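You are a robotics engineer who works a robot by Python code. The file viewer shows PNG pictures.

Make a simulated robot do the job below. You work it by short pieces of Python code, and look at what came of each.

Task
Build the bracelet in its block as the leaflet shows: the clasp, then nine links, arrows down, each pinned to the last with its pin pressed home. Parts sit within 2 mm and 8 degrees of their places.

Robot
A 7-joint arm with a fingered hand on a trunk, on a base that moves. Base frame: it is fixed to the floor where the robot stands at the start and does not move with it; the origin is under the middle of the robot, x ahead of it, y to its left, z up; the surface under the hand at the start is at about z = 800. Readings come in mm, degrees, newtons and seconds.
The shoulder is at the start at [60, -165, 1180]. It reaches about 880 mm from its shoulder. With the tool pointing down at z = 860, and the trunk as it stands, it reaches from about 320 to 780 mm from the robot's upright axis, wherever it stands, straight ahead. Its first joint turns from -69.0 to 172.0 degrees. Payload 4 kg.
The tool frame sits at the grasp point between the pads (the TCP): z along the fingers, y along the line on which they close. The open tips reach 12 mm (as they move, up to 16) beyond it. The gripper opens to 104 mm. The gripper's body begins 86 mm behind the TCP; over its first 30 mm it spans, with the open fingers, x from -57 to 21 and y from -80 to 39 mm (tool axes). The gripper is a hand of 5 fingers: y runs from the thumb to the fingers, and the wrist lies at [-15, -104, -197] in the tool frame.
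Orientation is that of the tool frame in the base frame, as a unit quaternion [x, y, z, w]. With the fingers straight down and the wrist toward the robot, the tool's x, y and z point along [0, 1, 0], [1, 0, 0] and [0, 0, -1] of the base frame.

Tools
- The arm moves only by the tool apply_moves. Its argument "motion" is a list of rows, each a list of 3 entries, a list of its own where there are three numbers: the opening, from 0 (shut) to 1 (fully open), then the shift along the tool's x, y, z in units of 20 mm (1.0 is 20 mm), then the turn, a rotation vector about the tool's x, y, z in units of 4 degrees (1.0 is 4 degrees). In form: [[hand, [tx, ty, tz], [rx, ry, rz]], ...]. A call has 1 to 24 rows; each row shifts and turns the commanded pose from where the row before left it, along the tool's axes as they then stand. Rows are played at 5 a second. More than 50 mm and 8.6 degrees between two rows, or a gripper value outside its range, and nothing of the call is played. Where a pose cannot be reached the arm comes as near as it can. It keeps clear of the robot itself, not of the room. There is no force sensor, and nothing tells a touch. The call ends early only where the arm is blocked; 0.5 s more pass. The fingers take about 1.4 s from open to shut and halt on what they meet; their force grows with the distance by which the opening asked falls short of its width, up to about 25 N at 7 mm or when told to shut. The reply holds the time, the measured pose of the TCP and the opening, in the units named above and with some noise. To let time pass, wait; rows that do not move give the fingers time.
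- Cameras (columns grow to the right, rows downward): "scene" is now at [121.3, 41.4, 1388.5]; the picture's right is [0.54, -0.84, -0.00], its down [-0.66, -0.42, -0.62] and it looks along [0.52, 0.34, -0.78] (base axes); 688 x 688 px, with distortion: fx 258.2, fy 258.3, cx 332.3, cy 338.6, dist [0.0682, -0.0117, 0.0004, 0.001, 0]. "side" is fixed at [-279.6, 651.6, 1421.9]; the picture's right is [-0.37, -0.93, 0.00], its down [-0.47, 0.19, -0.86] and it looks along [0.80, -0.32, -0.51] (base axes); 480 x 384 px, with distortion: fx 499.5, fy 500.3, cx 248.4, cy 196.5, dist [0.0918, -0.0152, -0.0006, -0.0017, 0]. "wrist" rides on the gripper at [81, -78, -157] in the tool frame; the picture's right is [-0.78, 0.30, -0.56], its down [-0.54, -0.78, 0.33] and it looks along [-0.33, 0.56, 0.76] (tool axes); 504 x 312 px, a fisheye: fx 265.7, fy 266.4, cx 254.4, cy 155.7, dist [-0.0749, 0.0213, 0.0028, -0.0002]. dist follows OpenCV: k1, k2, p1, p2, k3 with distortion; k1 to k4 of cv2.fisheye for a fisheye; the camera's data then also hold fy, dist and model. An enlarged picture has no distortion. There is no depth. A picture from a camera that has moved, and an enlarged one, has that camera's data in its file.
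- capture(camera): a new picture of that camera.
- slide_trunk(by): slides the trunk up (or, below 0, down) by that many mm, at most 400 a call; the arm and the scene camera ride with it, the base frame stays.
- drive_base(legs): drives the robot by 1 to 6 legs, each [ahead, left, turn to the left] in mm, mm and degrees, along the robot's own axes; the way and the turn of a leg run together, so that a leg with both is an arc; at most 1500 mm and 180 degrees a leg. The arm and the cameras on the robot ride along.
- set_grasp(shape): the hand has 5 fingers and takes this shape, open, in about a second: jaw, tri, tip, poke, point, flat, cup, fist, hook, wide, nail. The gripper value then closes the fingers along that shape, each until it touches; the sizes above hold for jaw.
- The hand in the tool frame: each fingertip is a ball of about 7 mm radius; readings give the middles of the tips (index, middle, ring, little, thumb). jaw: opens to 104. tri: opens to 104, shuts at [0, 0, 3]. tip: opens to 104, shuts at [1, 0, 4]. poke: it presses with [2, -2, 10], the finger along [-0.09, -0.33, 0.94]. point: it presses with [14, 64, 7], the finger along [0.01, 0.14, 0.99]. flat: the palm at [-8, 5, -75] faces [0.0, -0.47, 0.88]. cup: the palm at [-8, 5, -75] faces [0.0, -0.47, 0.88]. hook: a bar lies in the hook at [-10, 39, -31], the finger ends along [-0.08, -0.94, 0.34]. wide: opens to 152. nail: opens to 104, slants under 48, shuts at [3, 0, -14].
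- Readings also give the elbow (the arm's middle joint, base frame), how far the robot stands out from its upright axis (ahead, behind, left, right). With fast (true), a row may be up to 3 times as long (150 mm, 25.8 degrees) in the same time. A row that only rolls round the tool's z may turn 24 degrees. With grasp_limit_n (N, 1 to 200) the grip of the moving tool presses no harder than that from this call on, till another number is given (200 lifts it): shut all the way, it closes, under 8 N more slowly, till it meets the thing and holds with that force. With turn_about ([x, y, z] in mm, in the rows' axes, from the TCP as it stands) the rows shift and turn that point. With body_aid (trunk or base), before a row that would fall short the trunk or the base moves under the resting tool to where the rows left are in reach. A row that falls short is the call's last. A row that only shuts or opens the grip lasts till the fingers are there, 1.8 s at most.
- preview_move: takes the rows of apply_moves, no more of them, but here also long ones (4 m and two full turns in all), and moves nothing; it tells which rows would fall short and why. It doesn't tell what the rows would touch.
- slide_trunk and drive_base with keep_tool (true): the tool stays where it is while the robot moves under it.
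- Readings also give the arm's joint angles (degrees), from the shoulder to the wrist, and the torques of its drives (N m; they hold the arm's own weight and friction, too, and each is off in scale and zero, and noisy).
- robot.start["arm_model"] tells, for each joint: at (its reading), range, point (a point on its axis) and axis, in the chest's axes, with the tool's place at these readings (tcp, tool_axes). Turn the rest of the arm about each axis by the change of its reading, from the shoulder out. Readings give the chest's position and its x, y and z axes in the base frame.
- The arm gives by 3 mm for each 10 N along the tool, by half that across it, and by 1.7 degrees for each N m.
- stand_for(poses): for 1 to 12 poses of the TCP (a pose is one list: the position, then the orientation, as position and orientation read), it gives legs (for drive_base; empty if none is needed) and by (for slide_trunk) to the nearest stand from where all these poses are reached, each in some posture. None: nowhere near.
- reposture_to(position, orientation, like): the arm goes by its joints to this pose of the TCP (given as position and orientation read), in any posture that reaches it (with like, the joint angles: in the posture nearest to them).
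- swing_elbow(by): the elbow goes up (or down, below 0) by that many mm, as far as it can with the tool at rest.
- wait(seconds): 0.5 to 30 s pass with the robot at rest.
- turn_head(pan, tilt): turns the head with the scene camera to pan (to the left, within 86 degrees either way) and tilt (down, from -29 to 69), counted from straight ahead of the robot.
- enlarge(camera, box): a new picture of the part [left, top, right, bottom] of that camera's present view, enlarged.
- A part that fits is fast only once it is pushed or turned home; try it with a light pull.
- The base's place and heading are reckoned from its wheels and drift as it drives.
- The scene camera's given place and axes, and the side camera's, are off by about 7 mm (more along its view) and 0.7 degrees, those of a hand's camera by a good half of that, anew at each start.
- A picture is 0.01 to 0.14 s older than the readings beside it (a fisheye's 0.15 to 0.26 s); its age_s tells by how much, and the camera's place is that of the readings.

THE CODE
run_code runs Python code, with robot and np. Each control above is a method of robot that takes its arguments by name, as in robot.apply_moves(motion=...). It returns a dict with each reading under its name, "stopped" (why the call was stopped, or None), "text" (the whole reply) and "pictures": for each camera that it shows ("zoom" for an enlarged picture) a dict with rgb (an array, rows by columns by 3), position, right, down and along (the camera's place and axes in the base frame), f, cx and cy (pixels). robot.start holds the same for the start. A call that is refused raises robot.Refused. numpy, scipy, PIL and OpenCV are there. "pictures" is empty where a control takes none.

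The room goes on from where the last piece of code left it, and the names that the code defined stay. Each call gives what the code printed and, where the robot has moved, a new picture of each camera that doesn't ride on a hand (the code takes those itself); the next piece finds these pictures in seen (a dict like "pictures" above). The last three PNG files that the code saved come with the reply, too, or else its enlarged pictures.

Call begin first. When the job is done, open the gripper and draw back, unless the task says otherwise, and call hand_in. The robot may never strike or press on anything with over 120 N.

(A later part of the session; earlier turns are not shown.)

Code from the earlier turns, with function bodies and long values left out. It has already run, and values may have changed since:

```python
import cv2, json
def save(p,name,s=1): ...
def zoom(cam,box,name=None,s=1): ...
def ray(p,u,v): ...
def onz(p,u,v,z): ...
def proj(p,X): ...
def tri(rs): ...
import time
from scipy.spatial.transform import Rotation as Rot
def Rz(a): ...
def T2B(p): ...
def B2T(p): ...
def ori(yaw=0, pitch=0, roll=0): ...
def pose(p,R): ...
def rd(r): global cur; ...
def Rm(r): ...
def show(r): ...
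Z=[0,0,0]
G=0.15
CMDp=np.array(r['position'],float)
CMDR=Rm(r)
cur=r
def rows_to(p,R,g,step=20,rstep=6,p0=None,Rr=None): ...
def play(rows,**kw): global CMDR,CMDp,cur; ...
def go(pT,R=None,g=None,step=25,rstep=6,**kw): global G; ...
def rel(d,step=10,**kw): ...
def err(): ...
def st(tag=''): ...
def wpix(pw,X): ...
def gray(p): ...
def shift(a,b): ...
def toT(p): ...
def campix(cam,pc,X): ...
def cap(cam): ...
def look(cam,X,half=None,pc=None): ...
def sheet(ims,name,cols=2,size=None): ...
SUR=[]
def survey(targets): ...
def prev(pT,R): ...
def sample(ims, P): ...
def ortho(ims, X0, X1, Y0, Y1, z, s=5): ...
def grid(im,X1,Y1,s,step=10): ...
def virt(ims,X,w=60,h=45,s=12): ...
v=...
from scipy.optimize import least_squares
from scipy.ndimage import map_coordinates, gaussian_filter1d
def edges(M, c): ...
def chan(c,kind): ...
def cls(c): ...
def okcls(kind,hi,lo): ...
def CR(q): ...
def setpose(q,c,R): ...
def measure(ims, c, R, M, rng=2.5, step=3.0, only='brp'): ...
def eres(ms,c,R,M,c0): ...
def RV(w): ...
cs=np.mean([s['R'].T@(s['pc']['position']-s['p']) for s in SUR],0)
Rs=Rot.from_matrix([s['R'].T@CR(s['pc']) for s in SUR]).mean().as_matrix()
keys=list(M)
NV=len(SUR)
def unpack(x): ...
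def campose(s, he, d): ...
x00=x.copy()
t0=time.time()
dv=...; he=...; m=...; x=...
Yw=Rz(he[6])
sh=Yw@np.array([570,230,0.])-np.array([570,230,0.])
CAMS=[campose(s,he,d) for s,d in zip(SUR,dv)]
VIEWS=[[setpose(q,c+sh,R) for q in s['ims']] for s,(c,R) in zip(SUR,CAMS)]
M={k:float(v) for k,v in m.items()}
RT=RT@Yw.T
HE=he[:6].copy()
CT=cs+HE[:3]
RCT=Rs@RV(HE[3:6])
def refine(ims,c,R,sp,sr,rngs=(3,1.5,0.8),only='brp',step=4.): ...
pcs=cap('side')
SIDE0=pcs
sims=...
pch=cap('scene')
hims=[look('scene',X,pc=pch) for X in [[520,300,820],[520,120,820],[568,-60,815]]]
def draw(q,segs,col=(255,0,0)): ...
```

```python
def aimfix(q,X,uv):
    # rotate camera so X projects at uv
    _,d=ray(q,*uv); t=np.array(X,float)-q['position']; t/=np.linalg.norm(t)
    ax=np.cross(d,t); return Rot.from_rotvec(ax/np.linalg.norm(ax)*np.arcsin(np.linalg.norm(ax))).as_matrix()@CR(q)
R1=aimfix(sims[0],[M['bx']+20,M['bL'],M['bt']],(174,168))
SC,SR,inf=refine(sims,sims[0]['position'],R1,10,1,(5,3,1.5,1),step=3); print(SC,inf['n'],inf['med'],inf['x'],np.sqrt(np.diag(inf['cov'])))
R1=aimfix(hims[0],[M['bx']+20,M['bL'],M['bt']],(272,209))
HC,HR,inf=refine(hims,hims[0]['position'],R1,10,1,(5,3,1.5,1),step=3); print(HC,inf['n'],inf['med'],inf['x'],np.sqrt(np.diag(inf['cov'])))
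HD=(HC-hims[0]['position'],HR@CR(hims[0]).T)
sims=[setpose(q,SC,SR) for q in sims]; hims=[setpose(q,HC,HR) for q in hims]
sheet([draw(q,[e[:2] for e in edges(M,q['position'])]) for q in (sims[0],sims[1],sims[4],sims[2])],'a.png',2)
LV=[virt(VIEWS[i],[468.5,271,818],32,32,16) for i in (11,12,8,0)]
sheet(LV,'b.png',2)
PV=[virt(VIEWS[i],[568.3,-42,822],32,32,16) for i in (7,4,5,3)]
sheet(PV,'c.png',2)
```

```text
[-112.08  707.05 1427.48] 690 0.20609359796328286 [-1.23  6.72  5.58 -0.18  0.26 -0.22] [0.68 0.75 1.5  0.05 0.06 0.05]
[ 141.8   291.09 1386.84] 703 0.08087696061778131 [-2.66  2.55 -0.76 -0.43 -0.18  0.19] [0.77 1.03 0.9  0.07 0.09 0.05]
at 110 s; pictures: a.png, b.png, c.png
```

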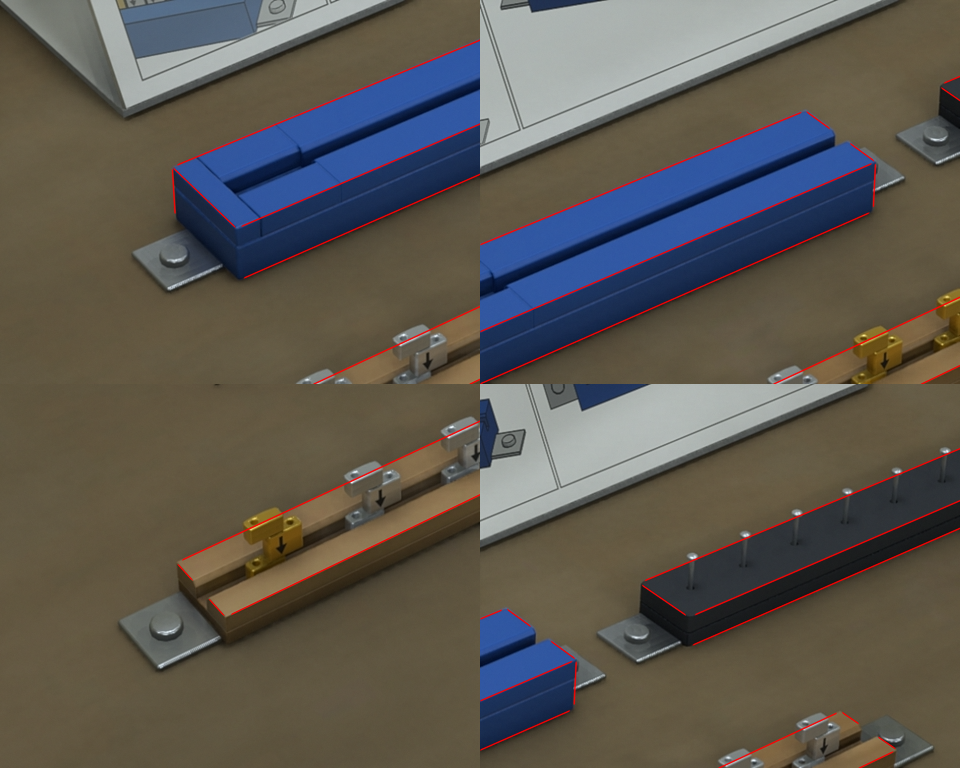

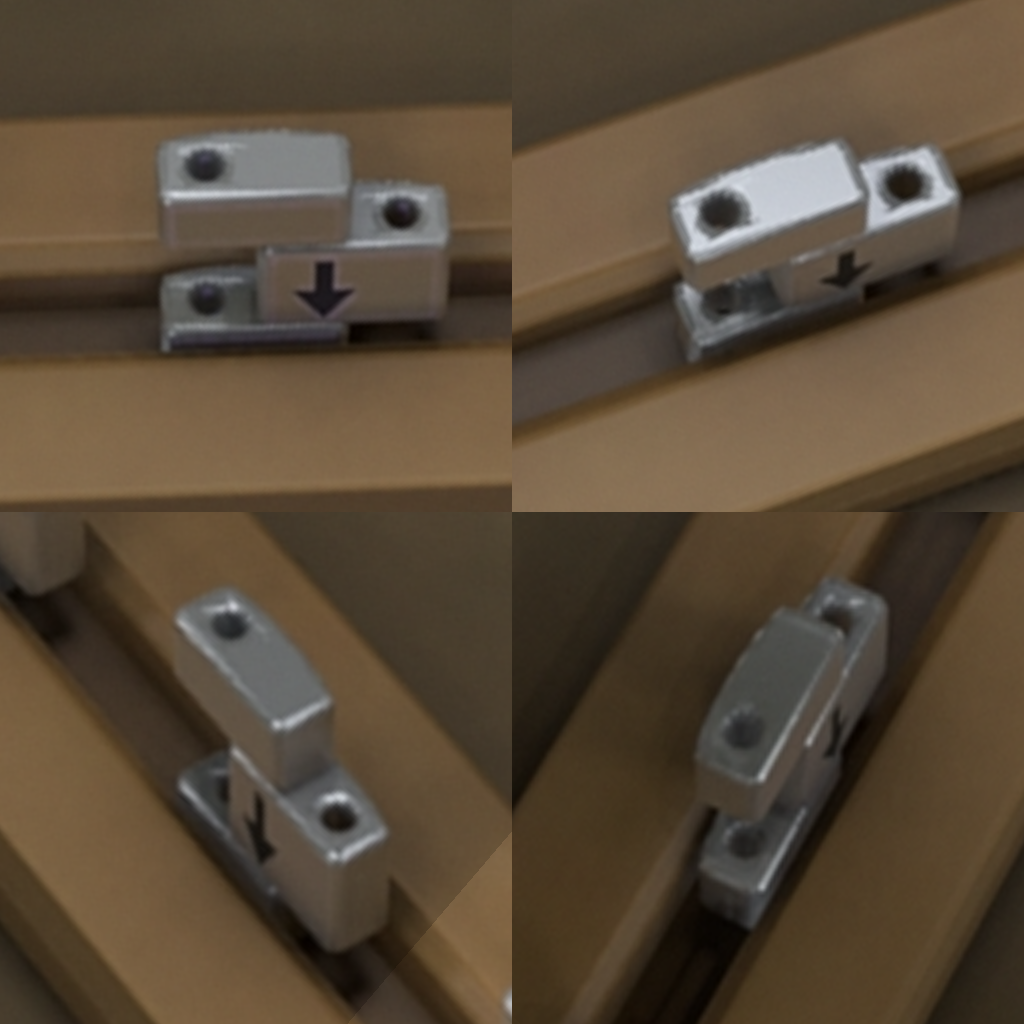

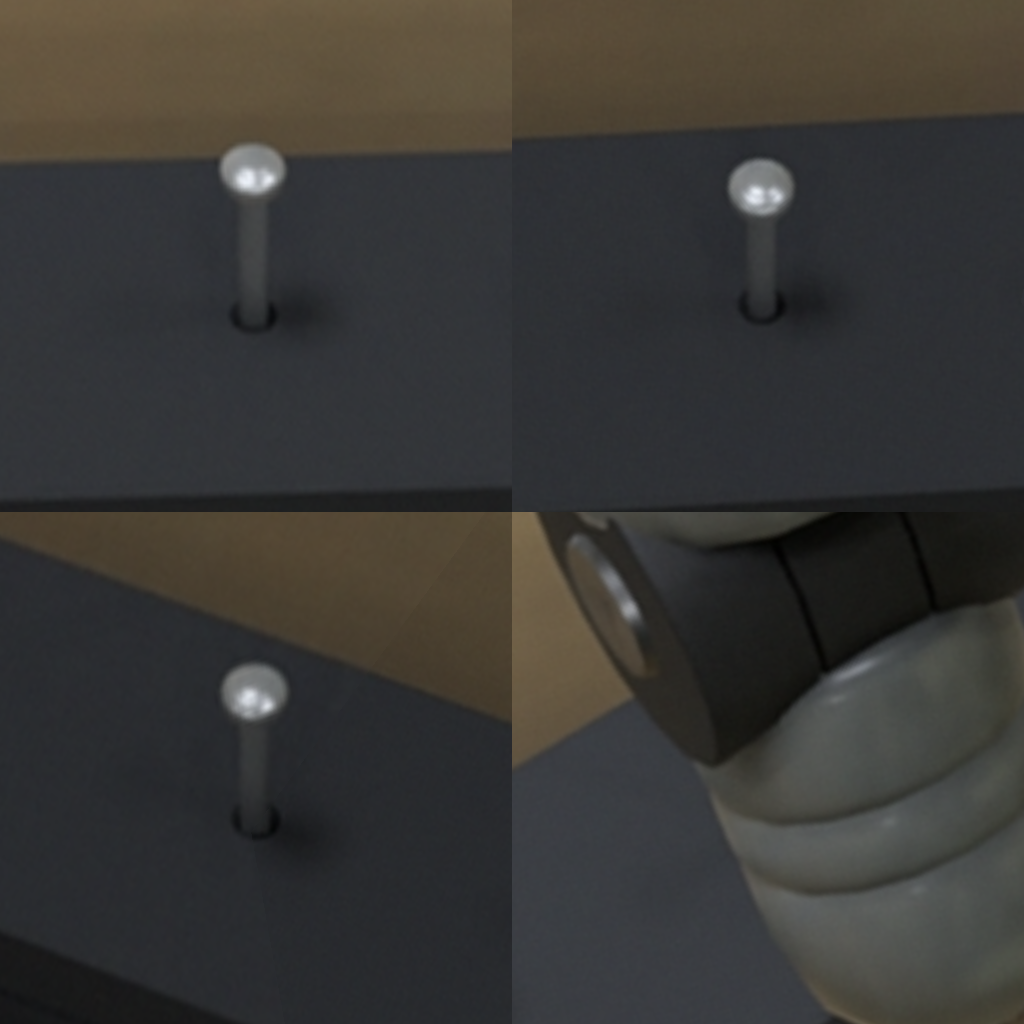

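```python
def tq(views,pts,cols=2,sz=512):
    rs=[]
    for k,(q,pt) in enumerate(zip(views,pts)):
        if pt is None: continue
        H,W=q['rgb'].shape[:2]; rs.append(ray(q,pt[0]-(k%cols)*W,pt[1]-(k//cols)*H))
    X,e=tri(rs); return X,np.round(e,2)
print('top hole',*tq(LV,[(205,163),(720,211),(229,624),(742,731)]))
print('mid hole',*tq(LV,[(401,212),(905,183),(338,816),(834,615)]))
print('low hole',*tq(LV,[(206,296),None,None,(744,843)]))
print('top FL corner',*tq(LV,[(166,195),(692,266),(180,627),(757,783)]))
print('top FR corner',*tq(LV,[(345,188),(862,202),(277,727),(842,643)]))
print('mid FR top',*tq(LV,[(443,243),(955,201),(335,857),(884,617)]))
print('mid FR bot',*tq(LV,[(441,316),(951,250),(335,948),None]))
print('head',*tq(PV,[(253,170),(761,187),(255,691)]))
print('foot',*tq(PV,[(253,314),(761,305),(256,818)]))
sheet([grid(ortho(VIEWS[i],550,587,262,325,M['bt'],16),587,325,16,2) for i in (1,11)],'a.png',1)
BV=[virt(VIEWS[6],[568.6,133.3,820],32,32,16),virt(VIEWS[3],[568.6,133.3,820],32,32,16),virt(VIEWS[7],[568.6,305,820],32,32,16),virt(VIEWS[3],[468.5,68,810],32,32,16)]
sheet(BV,'b.png',2)
```

```text
top hole [468.62 274.08 828.81] [0.08 0.05 0.07 0.05]
mid hole [468.52 261.94 822.77] [0.13 0.07 0.08 0.23]
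low hole [468.56 274.21 813.06] [0.06 0.06]
top FL corner [466.51 276.47 827.91] [0.51 0.35 0.26 0.11]
top FR corner [466.36 265.8  828.69] [0.29 0.11 0.18 0.36]
mid FR top [466.45 259.67 822.11] [0.12 0.26 0.33 0.57]
mid FR bot [466.47 259.38 813.44] [0.11 0.11 0.21]
head [568.68 -41.72 829.56] [0.12 0.16 0.05]
foot [568.73 -41.73 815.72] [0.15 0.21 0.07]
at 110 s; pictures: a.png, b.png
```

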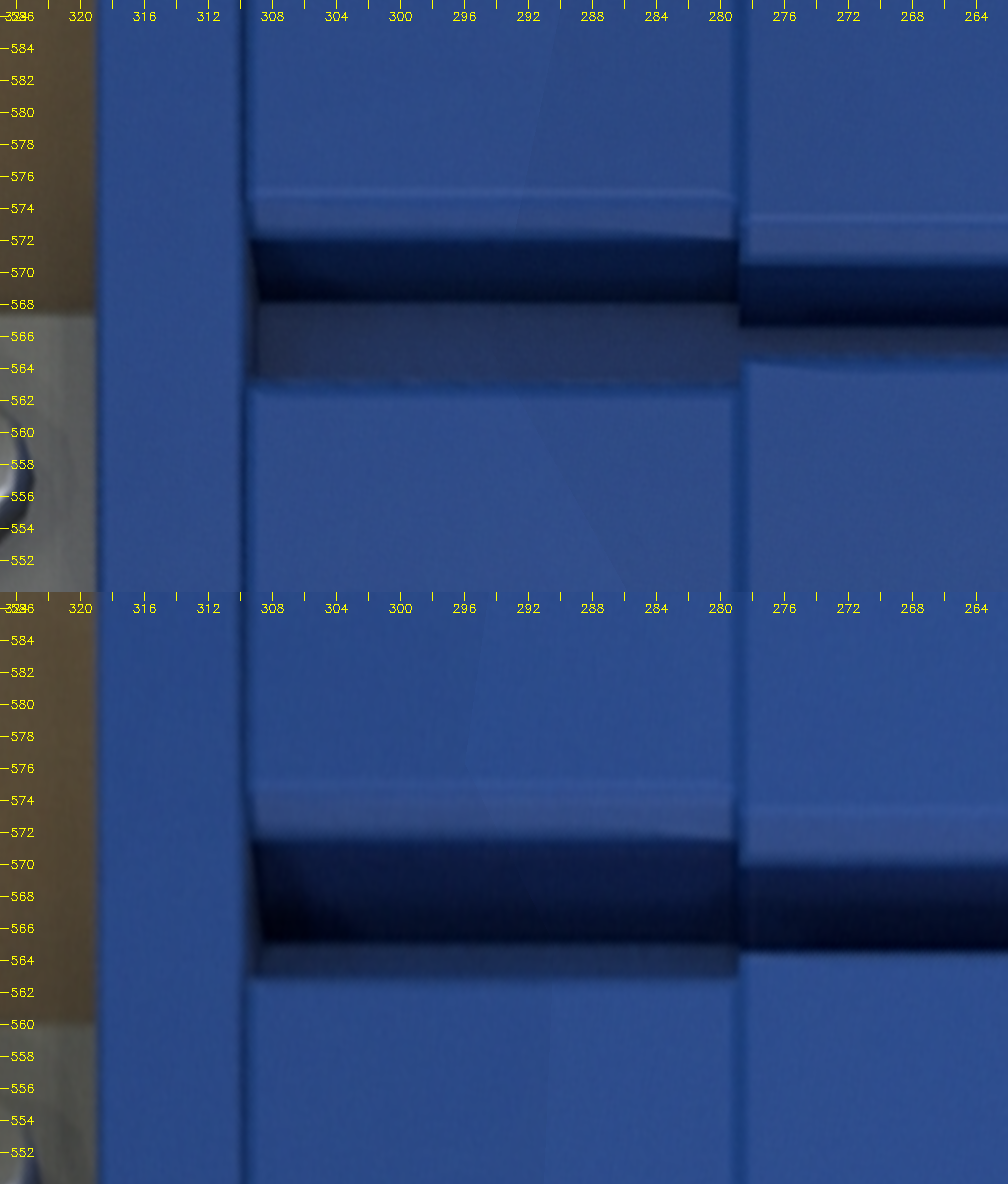

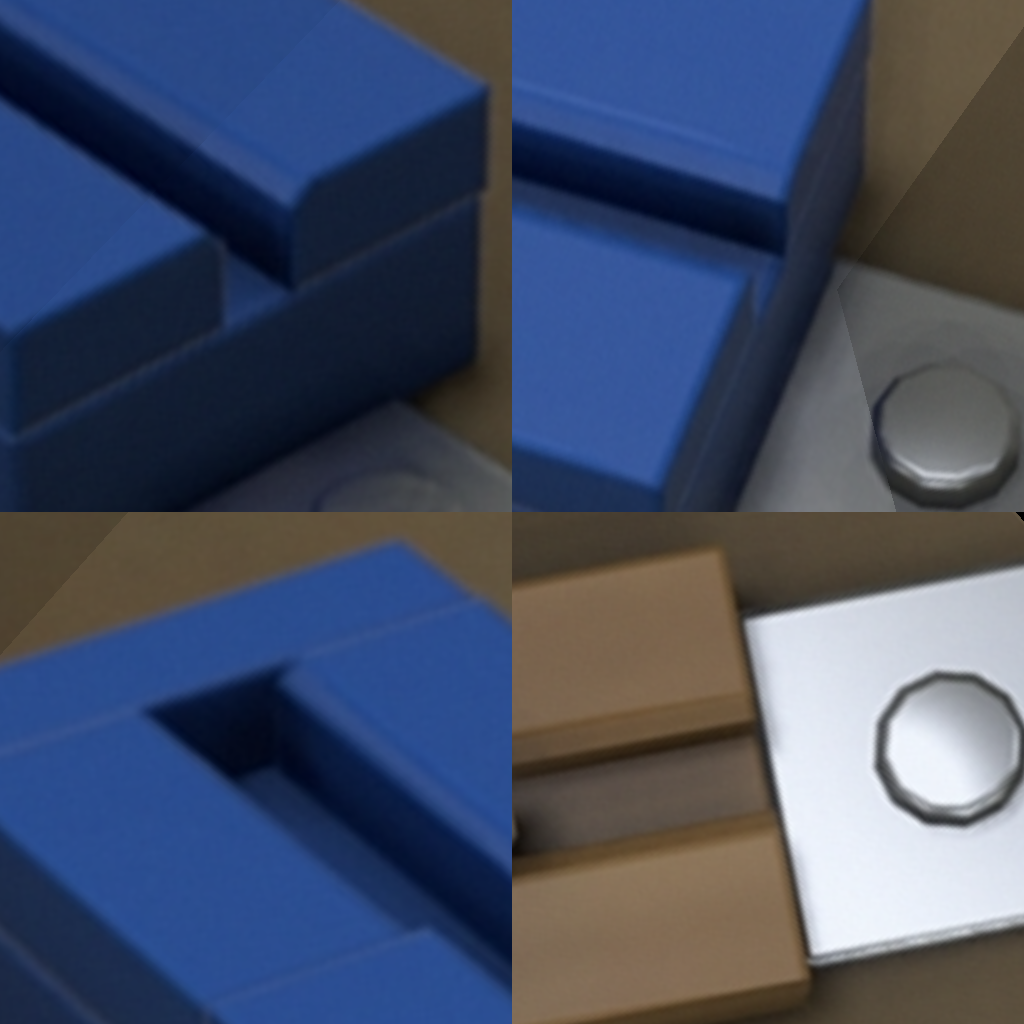

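```python
M['s1']=309.6;M['s2']=278.7;M['zs']=815.8
def side(X,half=None): return setpose(look('side',X,half,pc=setpose(SIDE0,SC,SR)),SC,SR)
def head(X,half=None,fit=True):
    pc=cap('scene'); c,R=pc['position']+HD[0],HD[1]@CR(pc)
    q=look('scene',X,half,pc=setpose(pc,c,R))
    if fit:
        c,R,inf=refine([q],c,R,1.5,0.2,(4,2,1),step=3); q['inf']=inf
    return setpose(q,c,R)
a=side([600,575,815]); pc=cap('scene'); b=head([600,575,815],fit=False)
CV=[virt([a],[600,575,815],100,100,5),virt([b],[600,575,815],100,100,5)]
sheet(CV,'a.png')
for yaw in (0,30,60,90,120,180,-30,-60): print(yaw,prev([600,575,830],ori(yaw))[:330].replace('\n',' | '))
```

```text
0 every row is in reach | fingertips at the last pose, as now bent (base frame): [[456.0, 708.0, 827.0], [440.0, 696.0, 878.0], [440.0, 678.0, 886.0], [442.0, 667.0, 892.0], [426.0, 700.0, 828.0]]
30 every row is in reach | fingertips at the last pose, as now bent (base frame): [[452.0, 715.0, 827.0], [444.0, 696.0, 878.0], [453.0, 681.0, 886.0], [460.0, 673.0, 892.0], [430.0, 694.0, 828.0]]
60 every row is in reach | fingertips at the last pose, as now bent (base frame): [[445.0, 718.0, 827.0], [448.0, 699.0, 878.0], [463.0, 691.0, 886.0], [473.0, 687.0, 892.0], [437.0, 690.0, 828.0]]
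90 every row is in reach | fingertips at the last pose, as now bent (base frame): [[437.0, 719.0, 827.0], [449.0, 703.0, 878.0], [467.0, 704.0, 886.0], [478.0, 705.0, 892.0], [445.0, 689.0, 828.0]]
120 would fall short: row 4 (row 4: joint 2 at its end (1 is at the shoulder); short by 56.0 mm and 9.0 degrees; no clear posture reaches the last pose from here; it does with the base 100.0 mm ahead and 0.0 to the left and the trunk moved by -150.0; with body_aid the robot looks for a place from which the rows are in reach) | fingert
180 would fall short: row 5, 6 (row 5: the arm is stretched; short by 18.0 mm and 4.0 degrees; no clear posture reaches the last pose from here; it does with the base 141.0 mm ahead and 141.0 to the left; with body_aid the robot looks for a place from which the rows are in reach) | fingertips at the last pose, as now bent (base frame)
-30 would fall short: row 4 (row 4: joint 2 at its end (1 is at the shoulder); short by 43.0 mm and 2.0 degrees; no clear posture reaches the last pose from here; it does with the base 71.0 mm ahead and 71.0 to the left; it does with the tool turned by [26.0, 15.0, 0.0] degrees about the base axes; with body_aid the robot looks for 
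-60 would fall short: row 4 (row 4: joint 2 at its end (1 is at the shoulder); short by 91.0 mm and 7.0 degrees; no clear posture reaches the last pose from here; it does with the base 71.0 mm ahead and 71.0 to the left and the trunk moved by -150.0; with body_aid the robot looks for a place from which the rows are in reach) | fingert
at 110 s; pictures: scene, side, a.png
```

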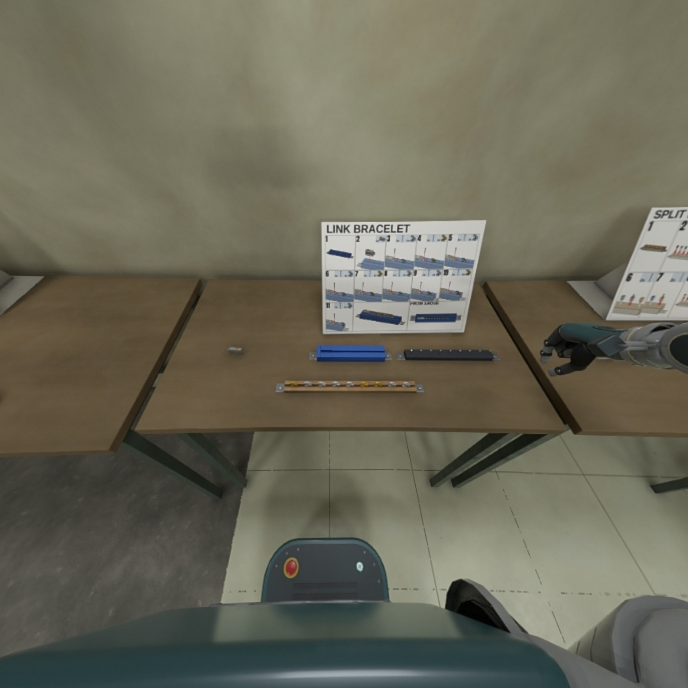

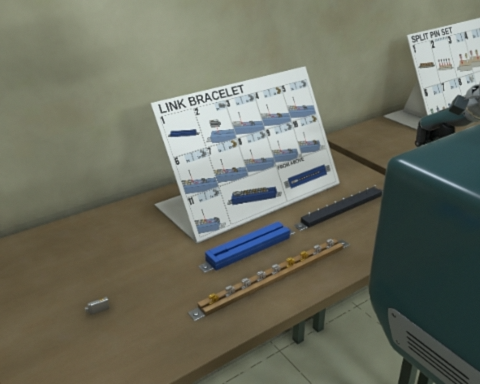

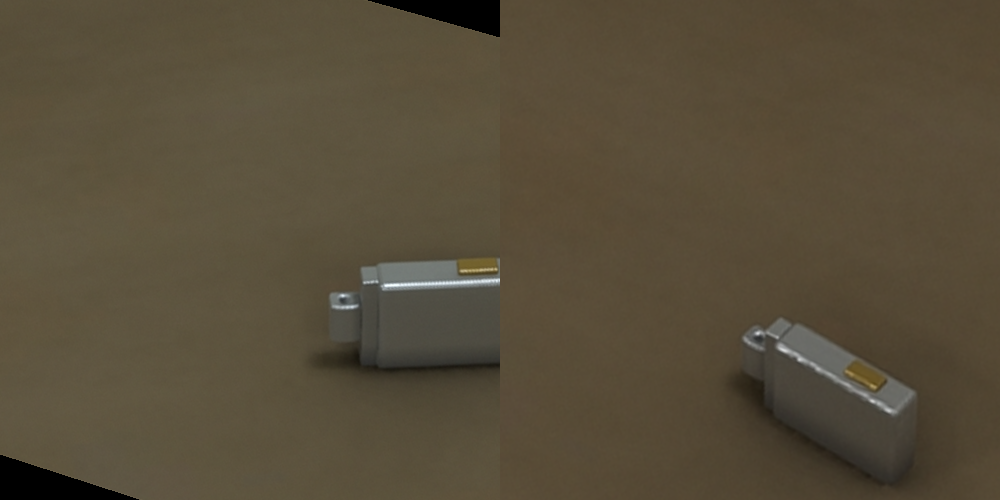

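```python
def wrist(Xs,fit=True,extra=True,settle=0.5,only='brp'):
    global cur
    r=robot.wait(seconds=settle); cur=r
    pc=cap('wrist'); Rt=RT.T@Rm(r); pt=B2T(r['position'])
    c=pc['position']+Rt@HE[:3]; R=CR(pc)@RV(HE[3:6])
    c=0.5*(c+pt+Rt@CT)
    pcc=setpose(pc,c,R); ims=[look('wrist',X,pc=pcc) for X in Xs]
    if fit and extra:
        cand=[[568.6,310,820],[568.6,225,820],[568.6,140,820],[568.6,65,815],[568.6,-40,815],[568.6,-145,815],[468.5,390,812],[468.5,290,812],[468.5,180,812],[468.5,75,812]]
        got=[wpix(pcc,X) for X in Xs]; n=0
        for X in sorted(cand,key=lambda X:np.linalg.norm(np.array(X)-pt)):
            u=wpix(pcc,X)
            if not(25<u[0]<330 and 15<u[1]<300) or (u[0]>265 and 100<u[1]<255): continue
            if min([np.abs(u-g).max() for g in got]+[99])<38: continue
            ims.append(look('wrist',X,pc=pcc)); got.append(u); n+=1
            if n>=4: break
    inf=dict(n=0,med=0)
    if fit:
        c1,R1,inf=refine(ims,c,R,0.9,0.15,(3,1.5,0.8),only,step=3); inf['dc']=c1-c; c,R=c1,R1
    ims=[setpose(q,c,R) for q in ims]
    Rt=R@RCT.T; pt=c-Rt@CT
    return dict(ims=ims,p=pt,R=Rt,c=c,Rc=R,inf=inf,pc=setpose(pc,c,R),tips=np.array(r['fingertips']),cmd=B2T(CMDp),cmdR=RT.T@CMDR,read=B2T(r['position']))
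go([480,300,930],ori(0),step=40); go([540,490,900],ori(0),step=30); st()
w=wrist([[578,545,815]]); print(w['p'],w['inf']['n'],w['inf']['med'])
a=side([578,545,815]); 
CV=[virt([a],[578,545,815],50,50,10),virt([b],[578,545,815],50,50,10),virt(w['ims'],[578,545,815],50,50,10)]
go([560,470,900],ori(45)); w2=wrist([[578,545,815]]); CV.append(virt(w2['ims'],[578,545,815],50,50,10))
sheet(CV,'a.png')
```

```text
T [539.16 488.66 899.7 ] err [-0.84 -1.34 -0.3 ] [-0.09 -0.07  0.31] w 14.2 tips [0.1, 15.1, 3.6] [-0.2, -14.7, 3.3] elb [ 401.  153. 1094.]
[538.61 488.46 898.89] 0 9
at 119 s; pictures: scene, side, a.png
```

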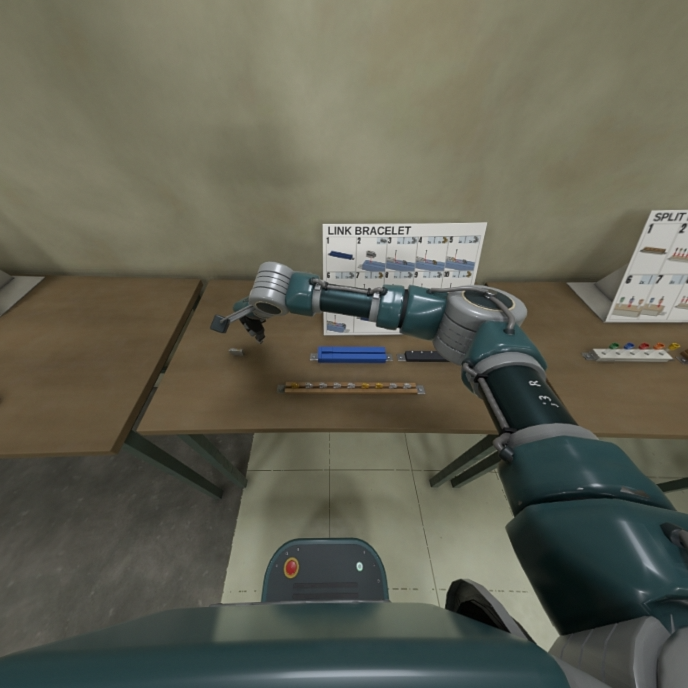

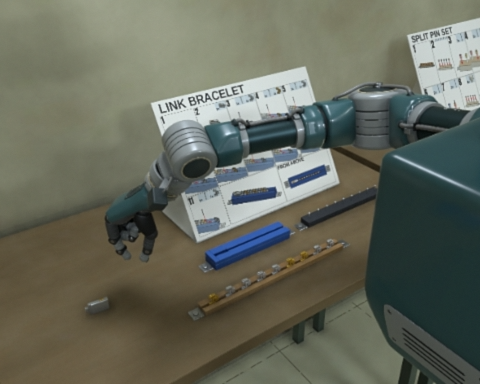

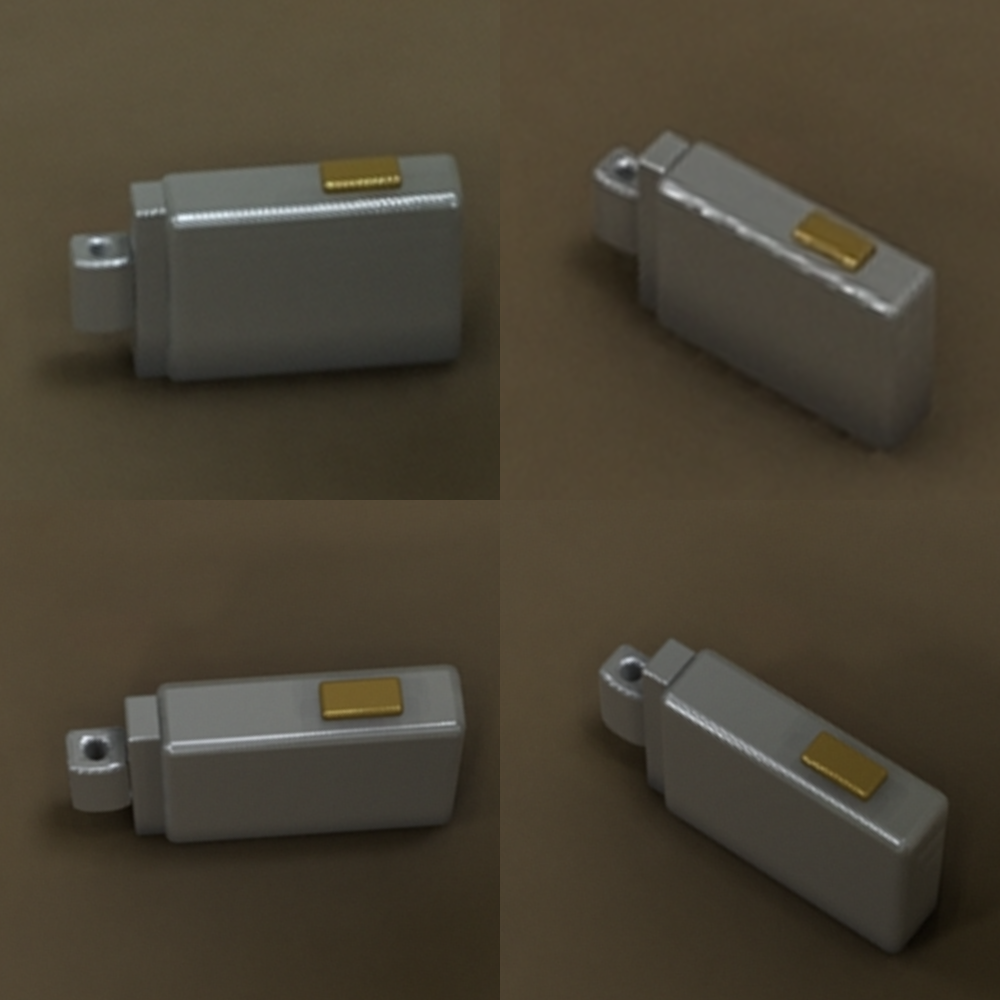

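```python
H_,e=tq(CV,[(98,247),(625,167),(95,748),(630,668)]);print('hole',H_,e)
B_,e=tq(CV,[(361,170),(834,238),(360,696),(845,764)]);print('button',B_,e)
A1,e=tq(CV,[(172,219),(663,185),(168,748),(667,700)]);print('FL',A1,e)
A2,e=tq(CV,[(457,199),(890,312),(463,722),(902,847)]);print('FR',A2,e)
A3,e=tq(CV,[(452,156),(932,269),(455,668),(945,798)]);print('BR',A3,e)
A4,e=tq(CV,[(166,178),(697,143),(162,688),(704,651)]);print('BL',A4,e)
print('bot',*tq(CV,[(174,380),(662,325),(172,840),(668,808)]))
d=H_-B_; print('axis yaw',np.degrees(np.arctan2(-d[0],d[1])), np.degrees(np.arctan2(-(A1-A2)[0],(A1-A2)[1])))
for P in ([450,-20,825],[420,0,825],[500,480,825],[520,420,825]):
    for yaw in (-90,-60,-45,90,120,150,180):
        t=robot.preview_move(motion=rows_to(T2B(P),ori(0),G,step=300,rstep=30)+rows_to(T2B(P),ori(yaw),G,step=200,rstep=30,p0=T2B(P),Rr=ori(0)))['text']
        print(P,yaw,t[:150].split('\n')[0])
```

```text
hole [579.82 560.2  816.92] [0.07 0.39 0.4  0.5 ]
button [576.59 534.08 824.36] [0.17 0.45 0.52 0.68]
FL [575.76 553.34 822.22] [0.31 0.32 0.45 0.76]
FR [572.18 525.15 822.83] [0.15 0.51 0.9  0.64]
BR [578.63 524.21 822.96] [0.17 0.48 0.37 0.57]
BL [581.95 552.81 822.74] [0.14 0.53 0.54 0.54]
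bot [575.43 553.5  801.3 ] [0.2  0.31 0.54 0.57]
axis yaw -7.0544353650207805 -7.24308914815106
[450, -20, 825] -90 every row is in reach
[450, -20, 825] -60 every row is in reach
[450, -20, 825] -45 every row is in reach
[450, -20, 825] 90 every row is in reach
[450, -20, 825] 120 every row is in reach
[450, -20, 825] 150 every row is in reach
[450, -20, 825] 180 every row is in reach
[420, 0, 825] -90 every row is in reach
[420, 0, 825] -60 every row is in reach
[420, 0, 825] -45 every row is in reach
[420, 0, 825] 90 every row is in reach
[420, 0, 825] 120 every row is in reach
[420, 0, 825] 150 every row is in reach
[420, 0, 825] 180 every row is in reach
[500, 480, 825] -90 would fall short: row 5 (row 5: joint 2, 6 at its end (1 is at the shoulder); short by 0.0 mm and 11.0 degrees; no clear posture reaches the last pose
[500, 480, 825] -60 every row is in reach
[500, 480, 825] -45 every row is in reach
[500, 480, 825] 90 every row is in reach
[500, 480, 825] 120 every row is in reach
[500, 480, 825] 150 every row is in reach
[500, 480, 825] 180 would fall short: row 8 (row 8: joint 2 at its end (1 is at the shoulder); short by 2.0 mm and 6.0 degrees; the last pose is in reach with the trunk m
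[520, 420, 825] -90 every row is in reach
[520, 420, 825] -60 every row is in reach
[520, 420, 825] -45 every row is in reach
[520, 420, 825] 90 every row is in reach
[520, 420, 825] 120 every row is in reach
[520, 420, 825] 150 every row is in reach
[520, 420, 825] 180 every row is in reach
at 119 s; pictures: scene, side
```

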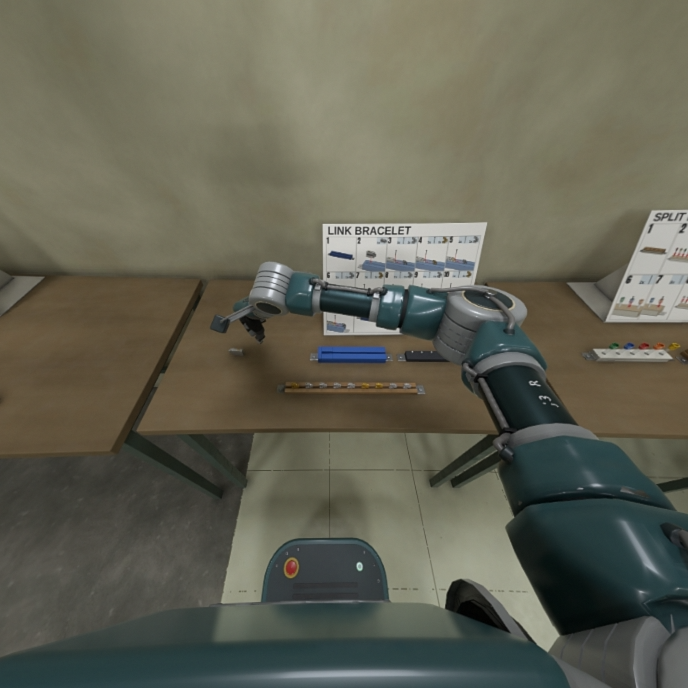

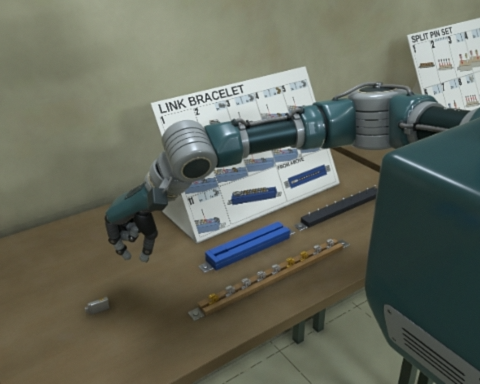

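```python
def circ(q,im,X,r,col=(0,255,0)):
    u=proj(q,X); s=q['f']/((np.array(X)-q['position'])@q['along'])
    cv2.circle(im,tuple(np.round(u*16).astype(int).tolist()),int(r*s*16),col,1,cv2.LINE_AA,4); return im
def tipsW(w): return [w['p']+w['R']@w['tips'][i] for i in (0,4)]
def views(X,w=None,size=50,marks=(),segs=(),cams='wsh',name='a.png',tips=False):
    out=[]
    w=wrist([X]) if w is None else w
    for c in cams:
        ims={'w':lambda:w['ims'],'s':lambda:[side(X)],'h':lambda:[head(X)]}[c]()
        q=virt(ims,X,size,size,500/size); q['raw']=q['rgb'].copy(); im=draw(q,segs)
        for m_,r_ in marks: circ(q,im,m_,r_)
        if tips:
            for t in tipsW(w): circ(q,im,t,7,(255,255,0))
        q['rgb']=im; out.append(q)
    if name: sheet(out,name,2)
    return w,out
CL=np.array([577.3,540.3,819.])
go([CL[0],CL[1],870],ori(-7.1),g=0.22); st()
go([CL[0],CL[1],835],step=10); st()
w,V=views(CL+[0,0,5],size=70,tips=True); print(w['p'],tipsW(w))
```

```text
T [577.43 538.69 869.9 ] err [ 0.13 -1.61 -0.1 ] [-0.38  0.15  0.25] w 21.1 tips [0.0, 17.9, 4.2] [0.8, -19.4, 2.7] elb [ 386.  229. 1092.]
 T [578.57 538.71 835.3 ] err [ 1.27 -1.59  0.3 ] [-0.38  0.15  0.25] w 21.1 tips [0.0, 17.9, 4.2] [0.8, -19.4, 2.7] elb [ 376.  232. 1071.]
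[578.04 538.9  835.33] [array([595.79, 536.68, 831.09]), array([558.87, 542.07, 832.68])]
at 124 s; pictures: scene, side, a.png
```

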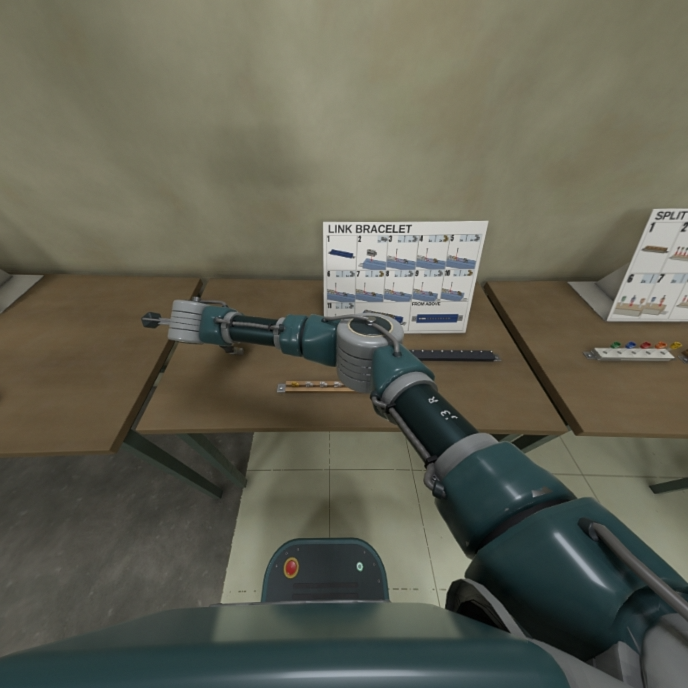

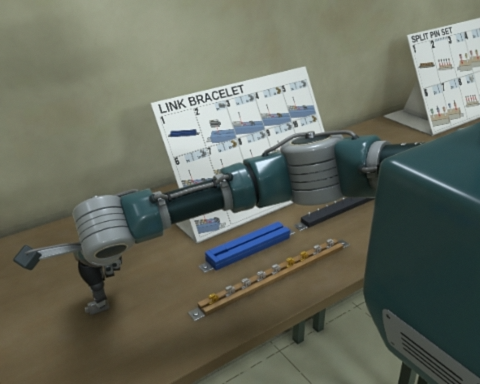

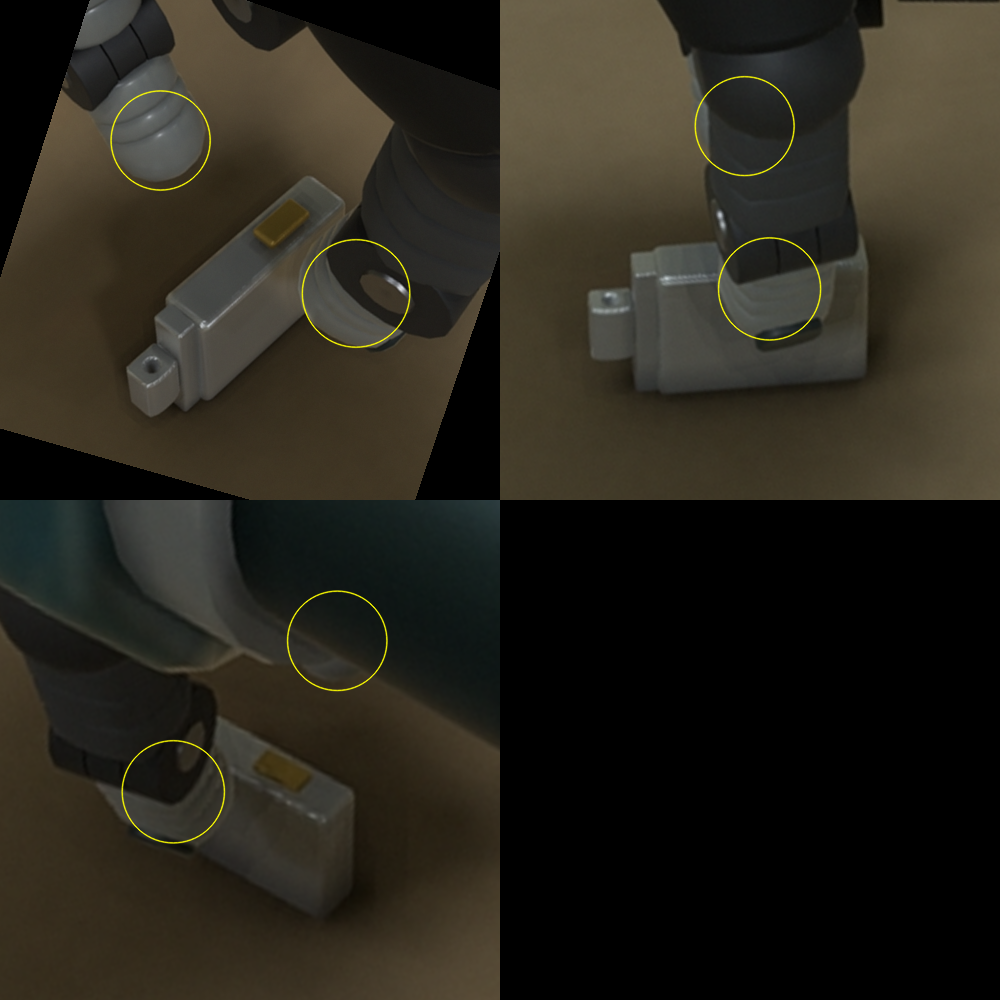

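```python
def grip(g,n=None,wait=0.5):
    global G,cur
    G=g; kw={} if n is None else dict(grasp_limit_n=n)
    r=play([[float(g),Z,Z]],**kw)
    if wait: cur=robot.wait(seconds=wait)
go([CL[0]-0.3,CL[1]+1.2,821.5],step=5); st()
w,V1=views(CL,size=60,tips=True,cams='ws',name=None)
grip(0,6,1.0); st()
w,V2=views(CL,size=60,tips=True,cams='ws',name=None)
rel([0,0,15],step=5); st()
w,V3=views(CL+[0,0,15],size=60,tips=True,cams='ws',name=None)
sheet(V1+V2+V3,'a.png')
```

```text
T [577.85 540.75 820.3 ] err [ 0.85 -0.75 -1.2 ] [-0.38  0.15  0.25] w 21.1 tips [0.0, 17.9, 4.2] [0.8, -19.4, 2.7] elb [ 374.  238. 1066.]
 T [577.83 540.65 820.1 ] err [ 0.83 -0.85 -1.4 ] [-0.38  0.15  0.25] w 1.0 tips [1.6, 7.2, 5.0] [0.0, -10.6, 3.3] elb [ 374.  238. 1066.]
 T [578.14 541.5  837.1 ] err [1.14 0.   0.6 ] [-0.38  0.15  0.25] w 1.0 tips [1.6, 7.2, 5.0] [0.0, -10.6, 3.3] elb [ 378.  235. 1074.]
at 130 s; pictures: scene, side, a.png
```

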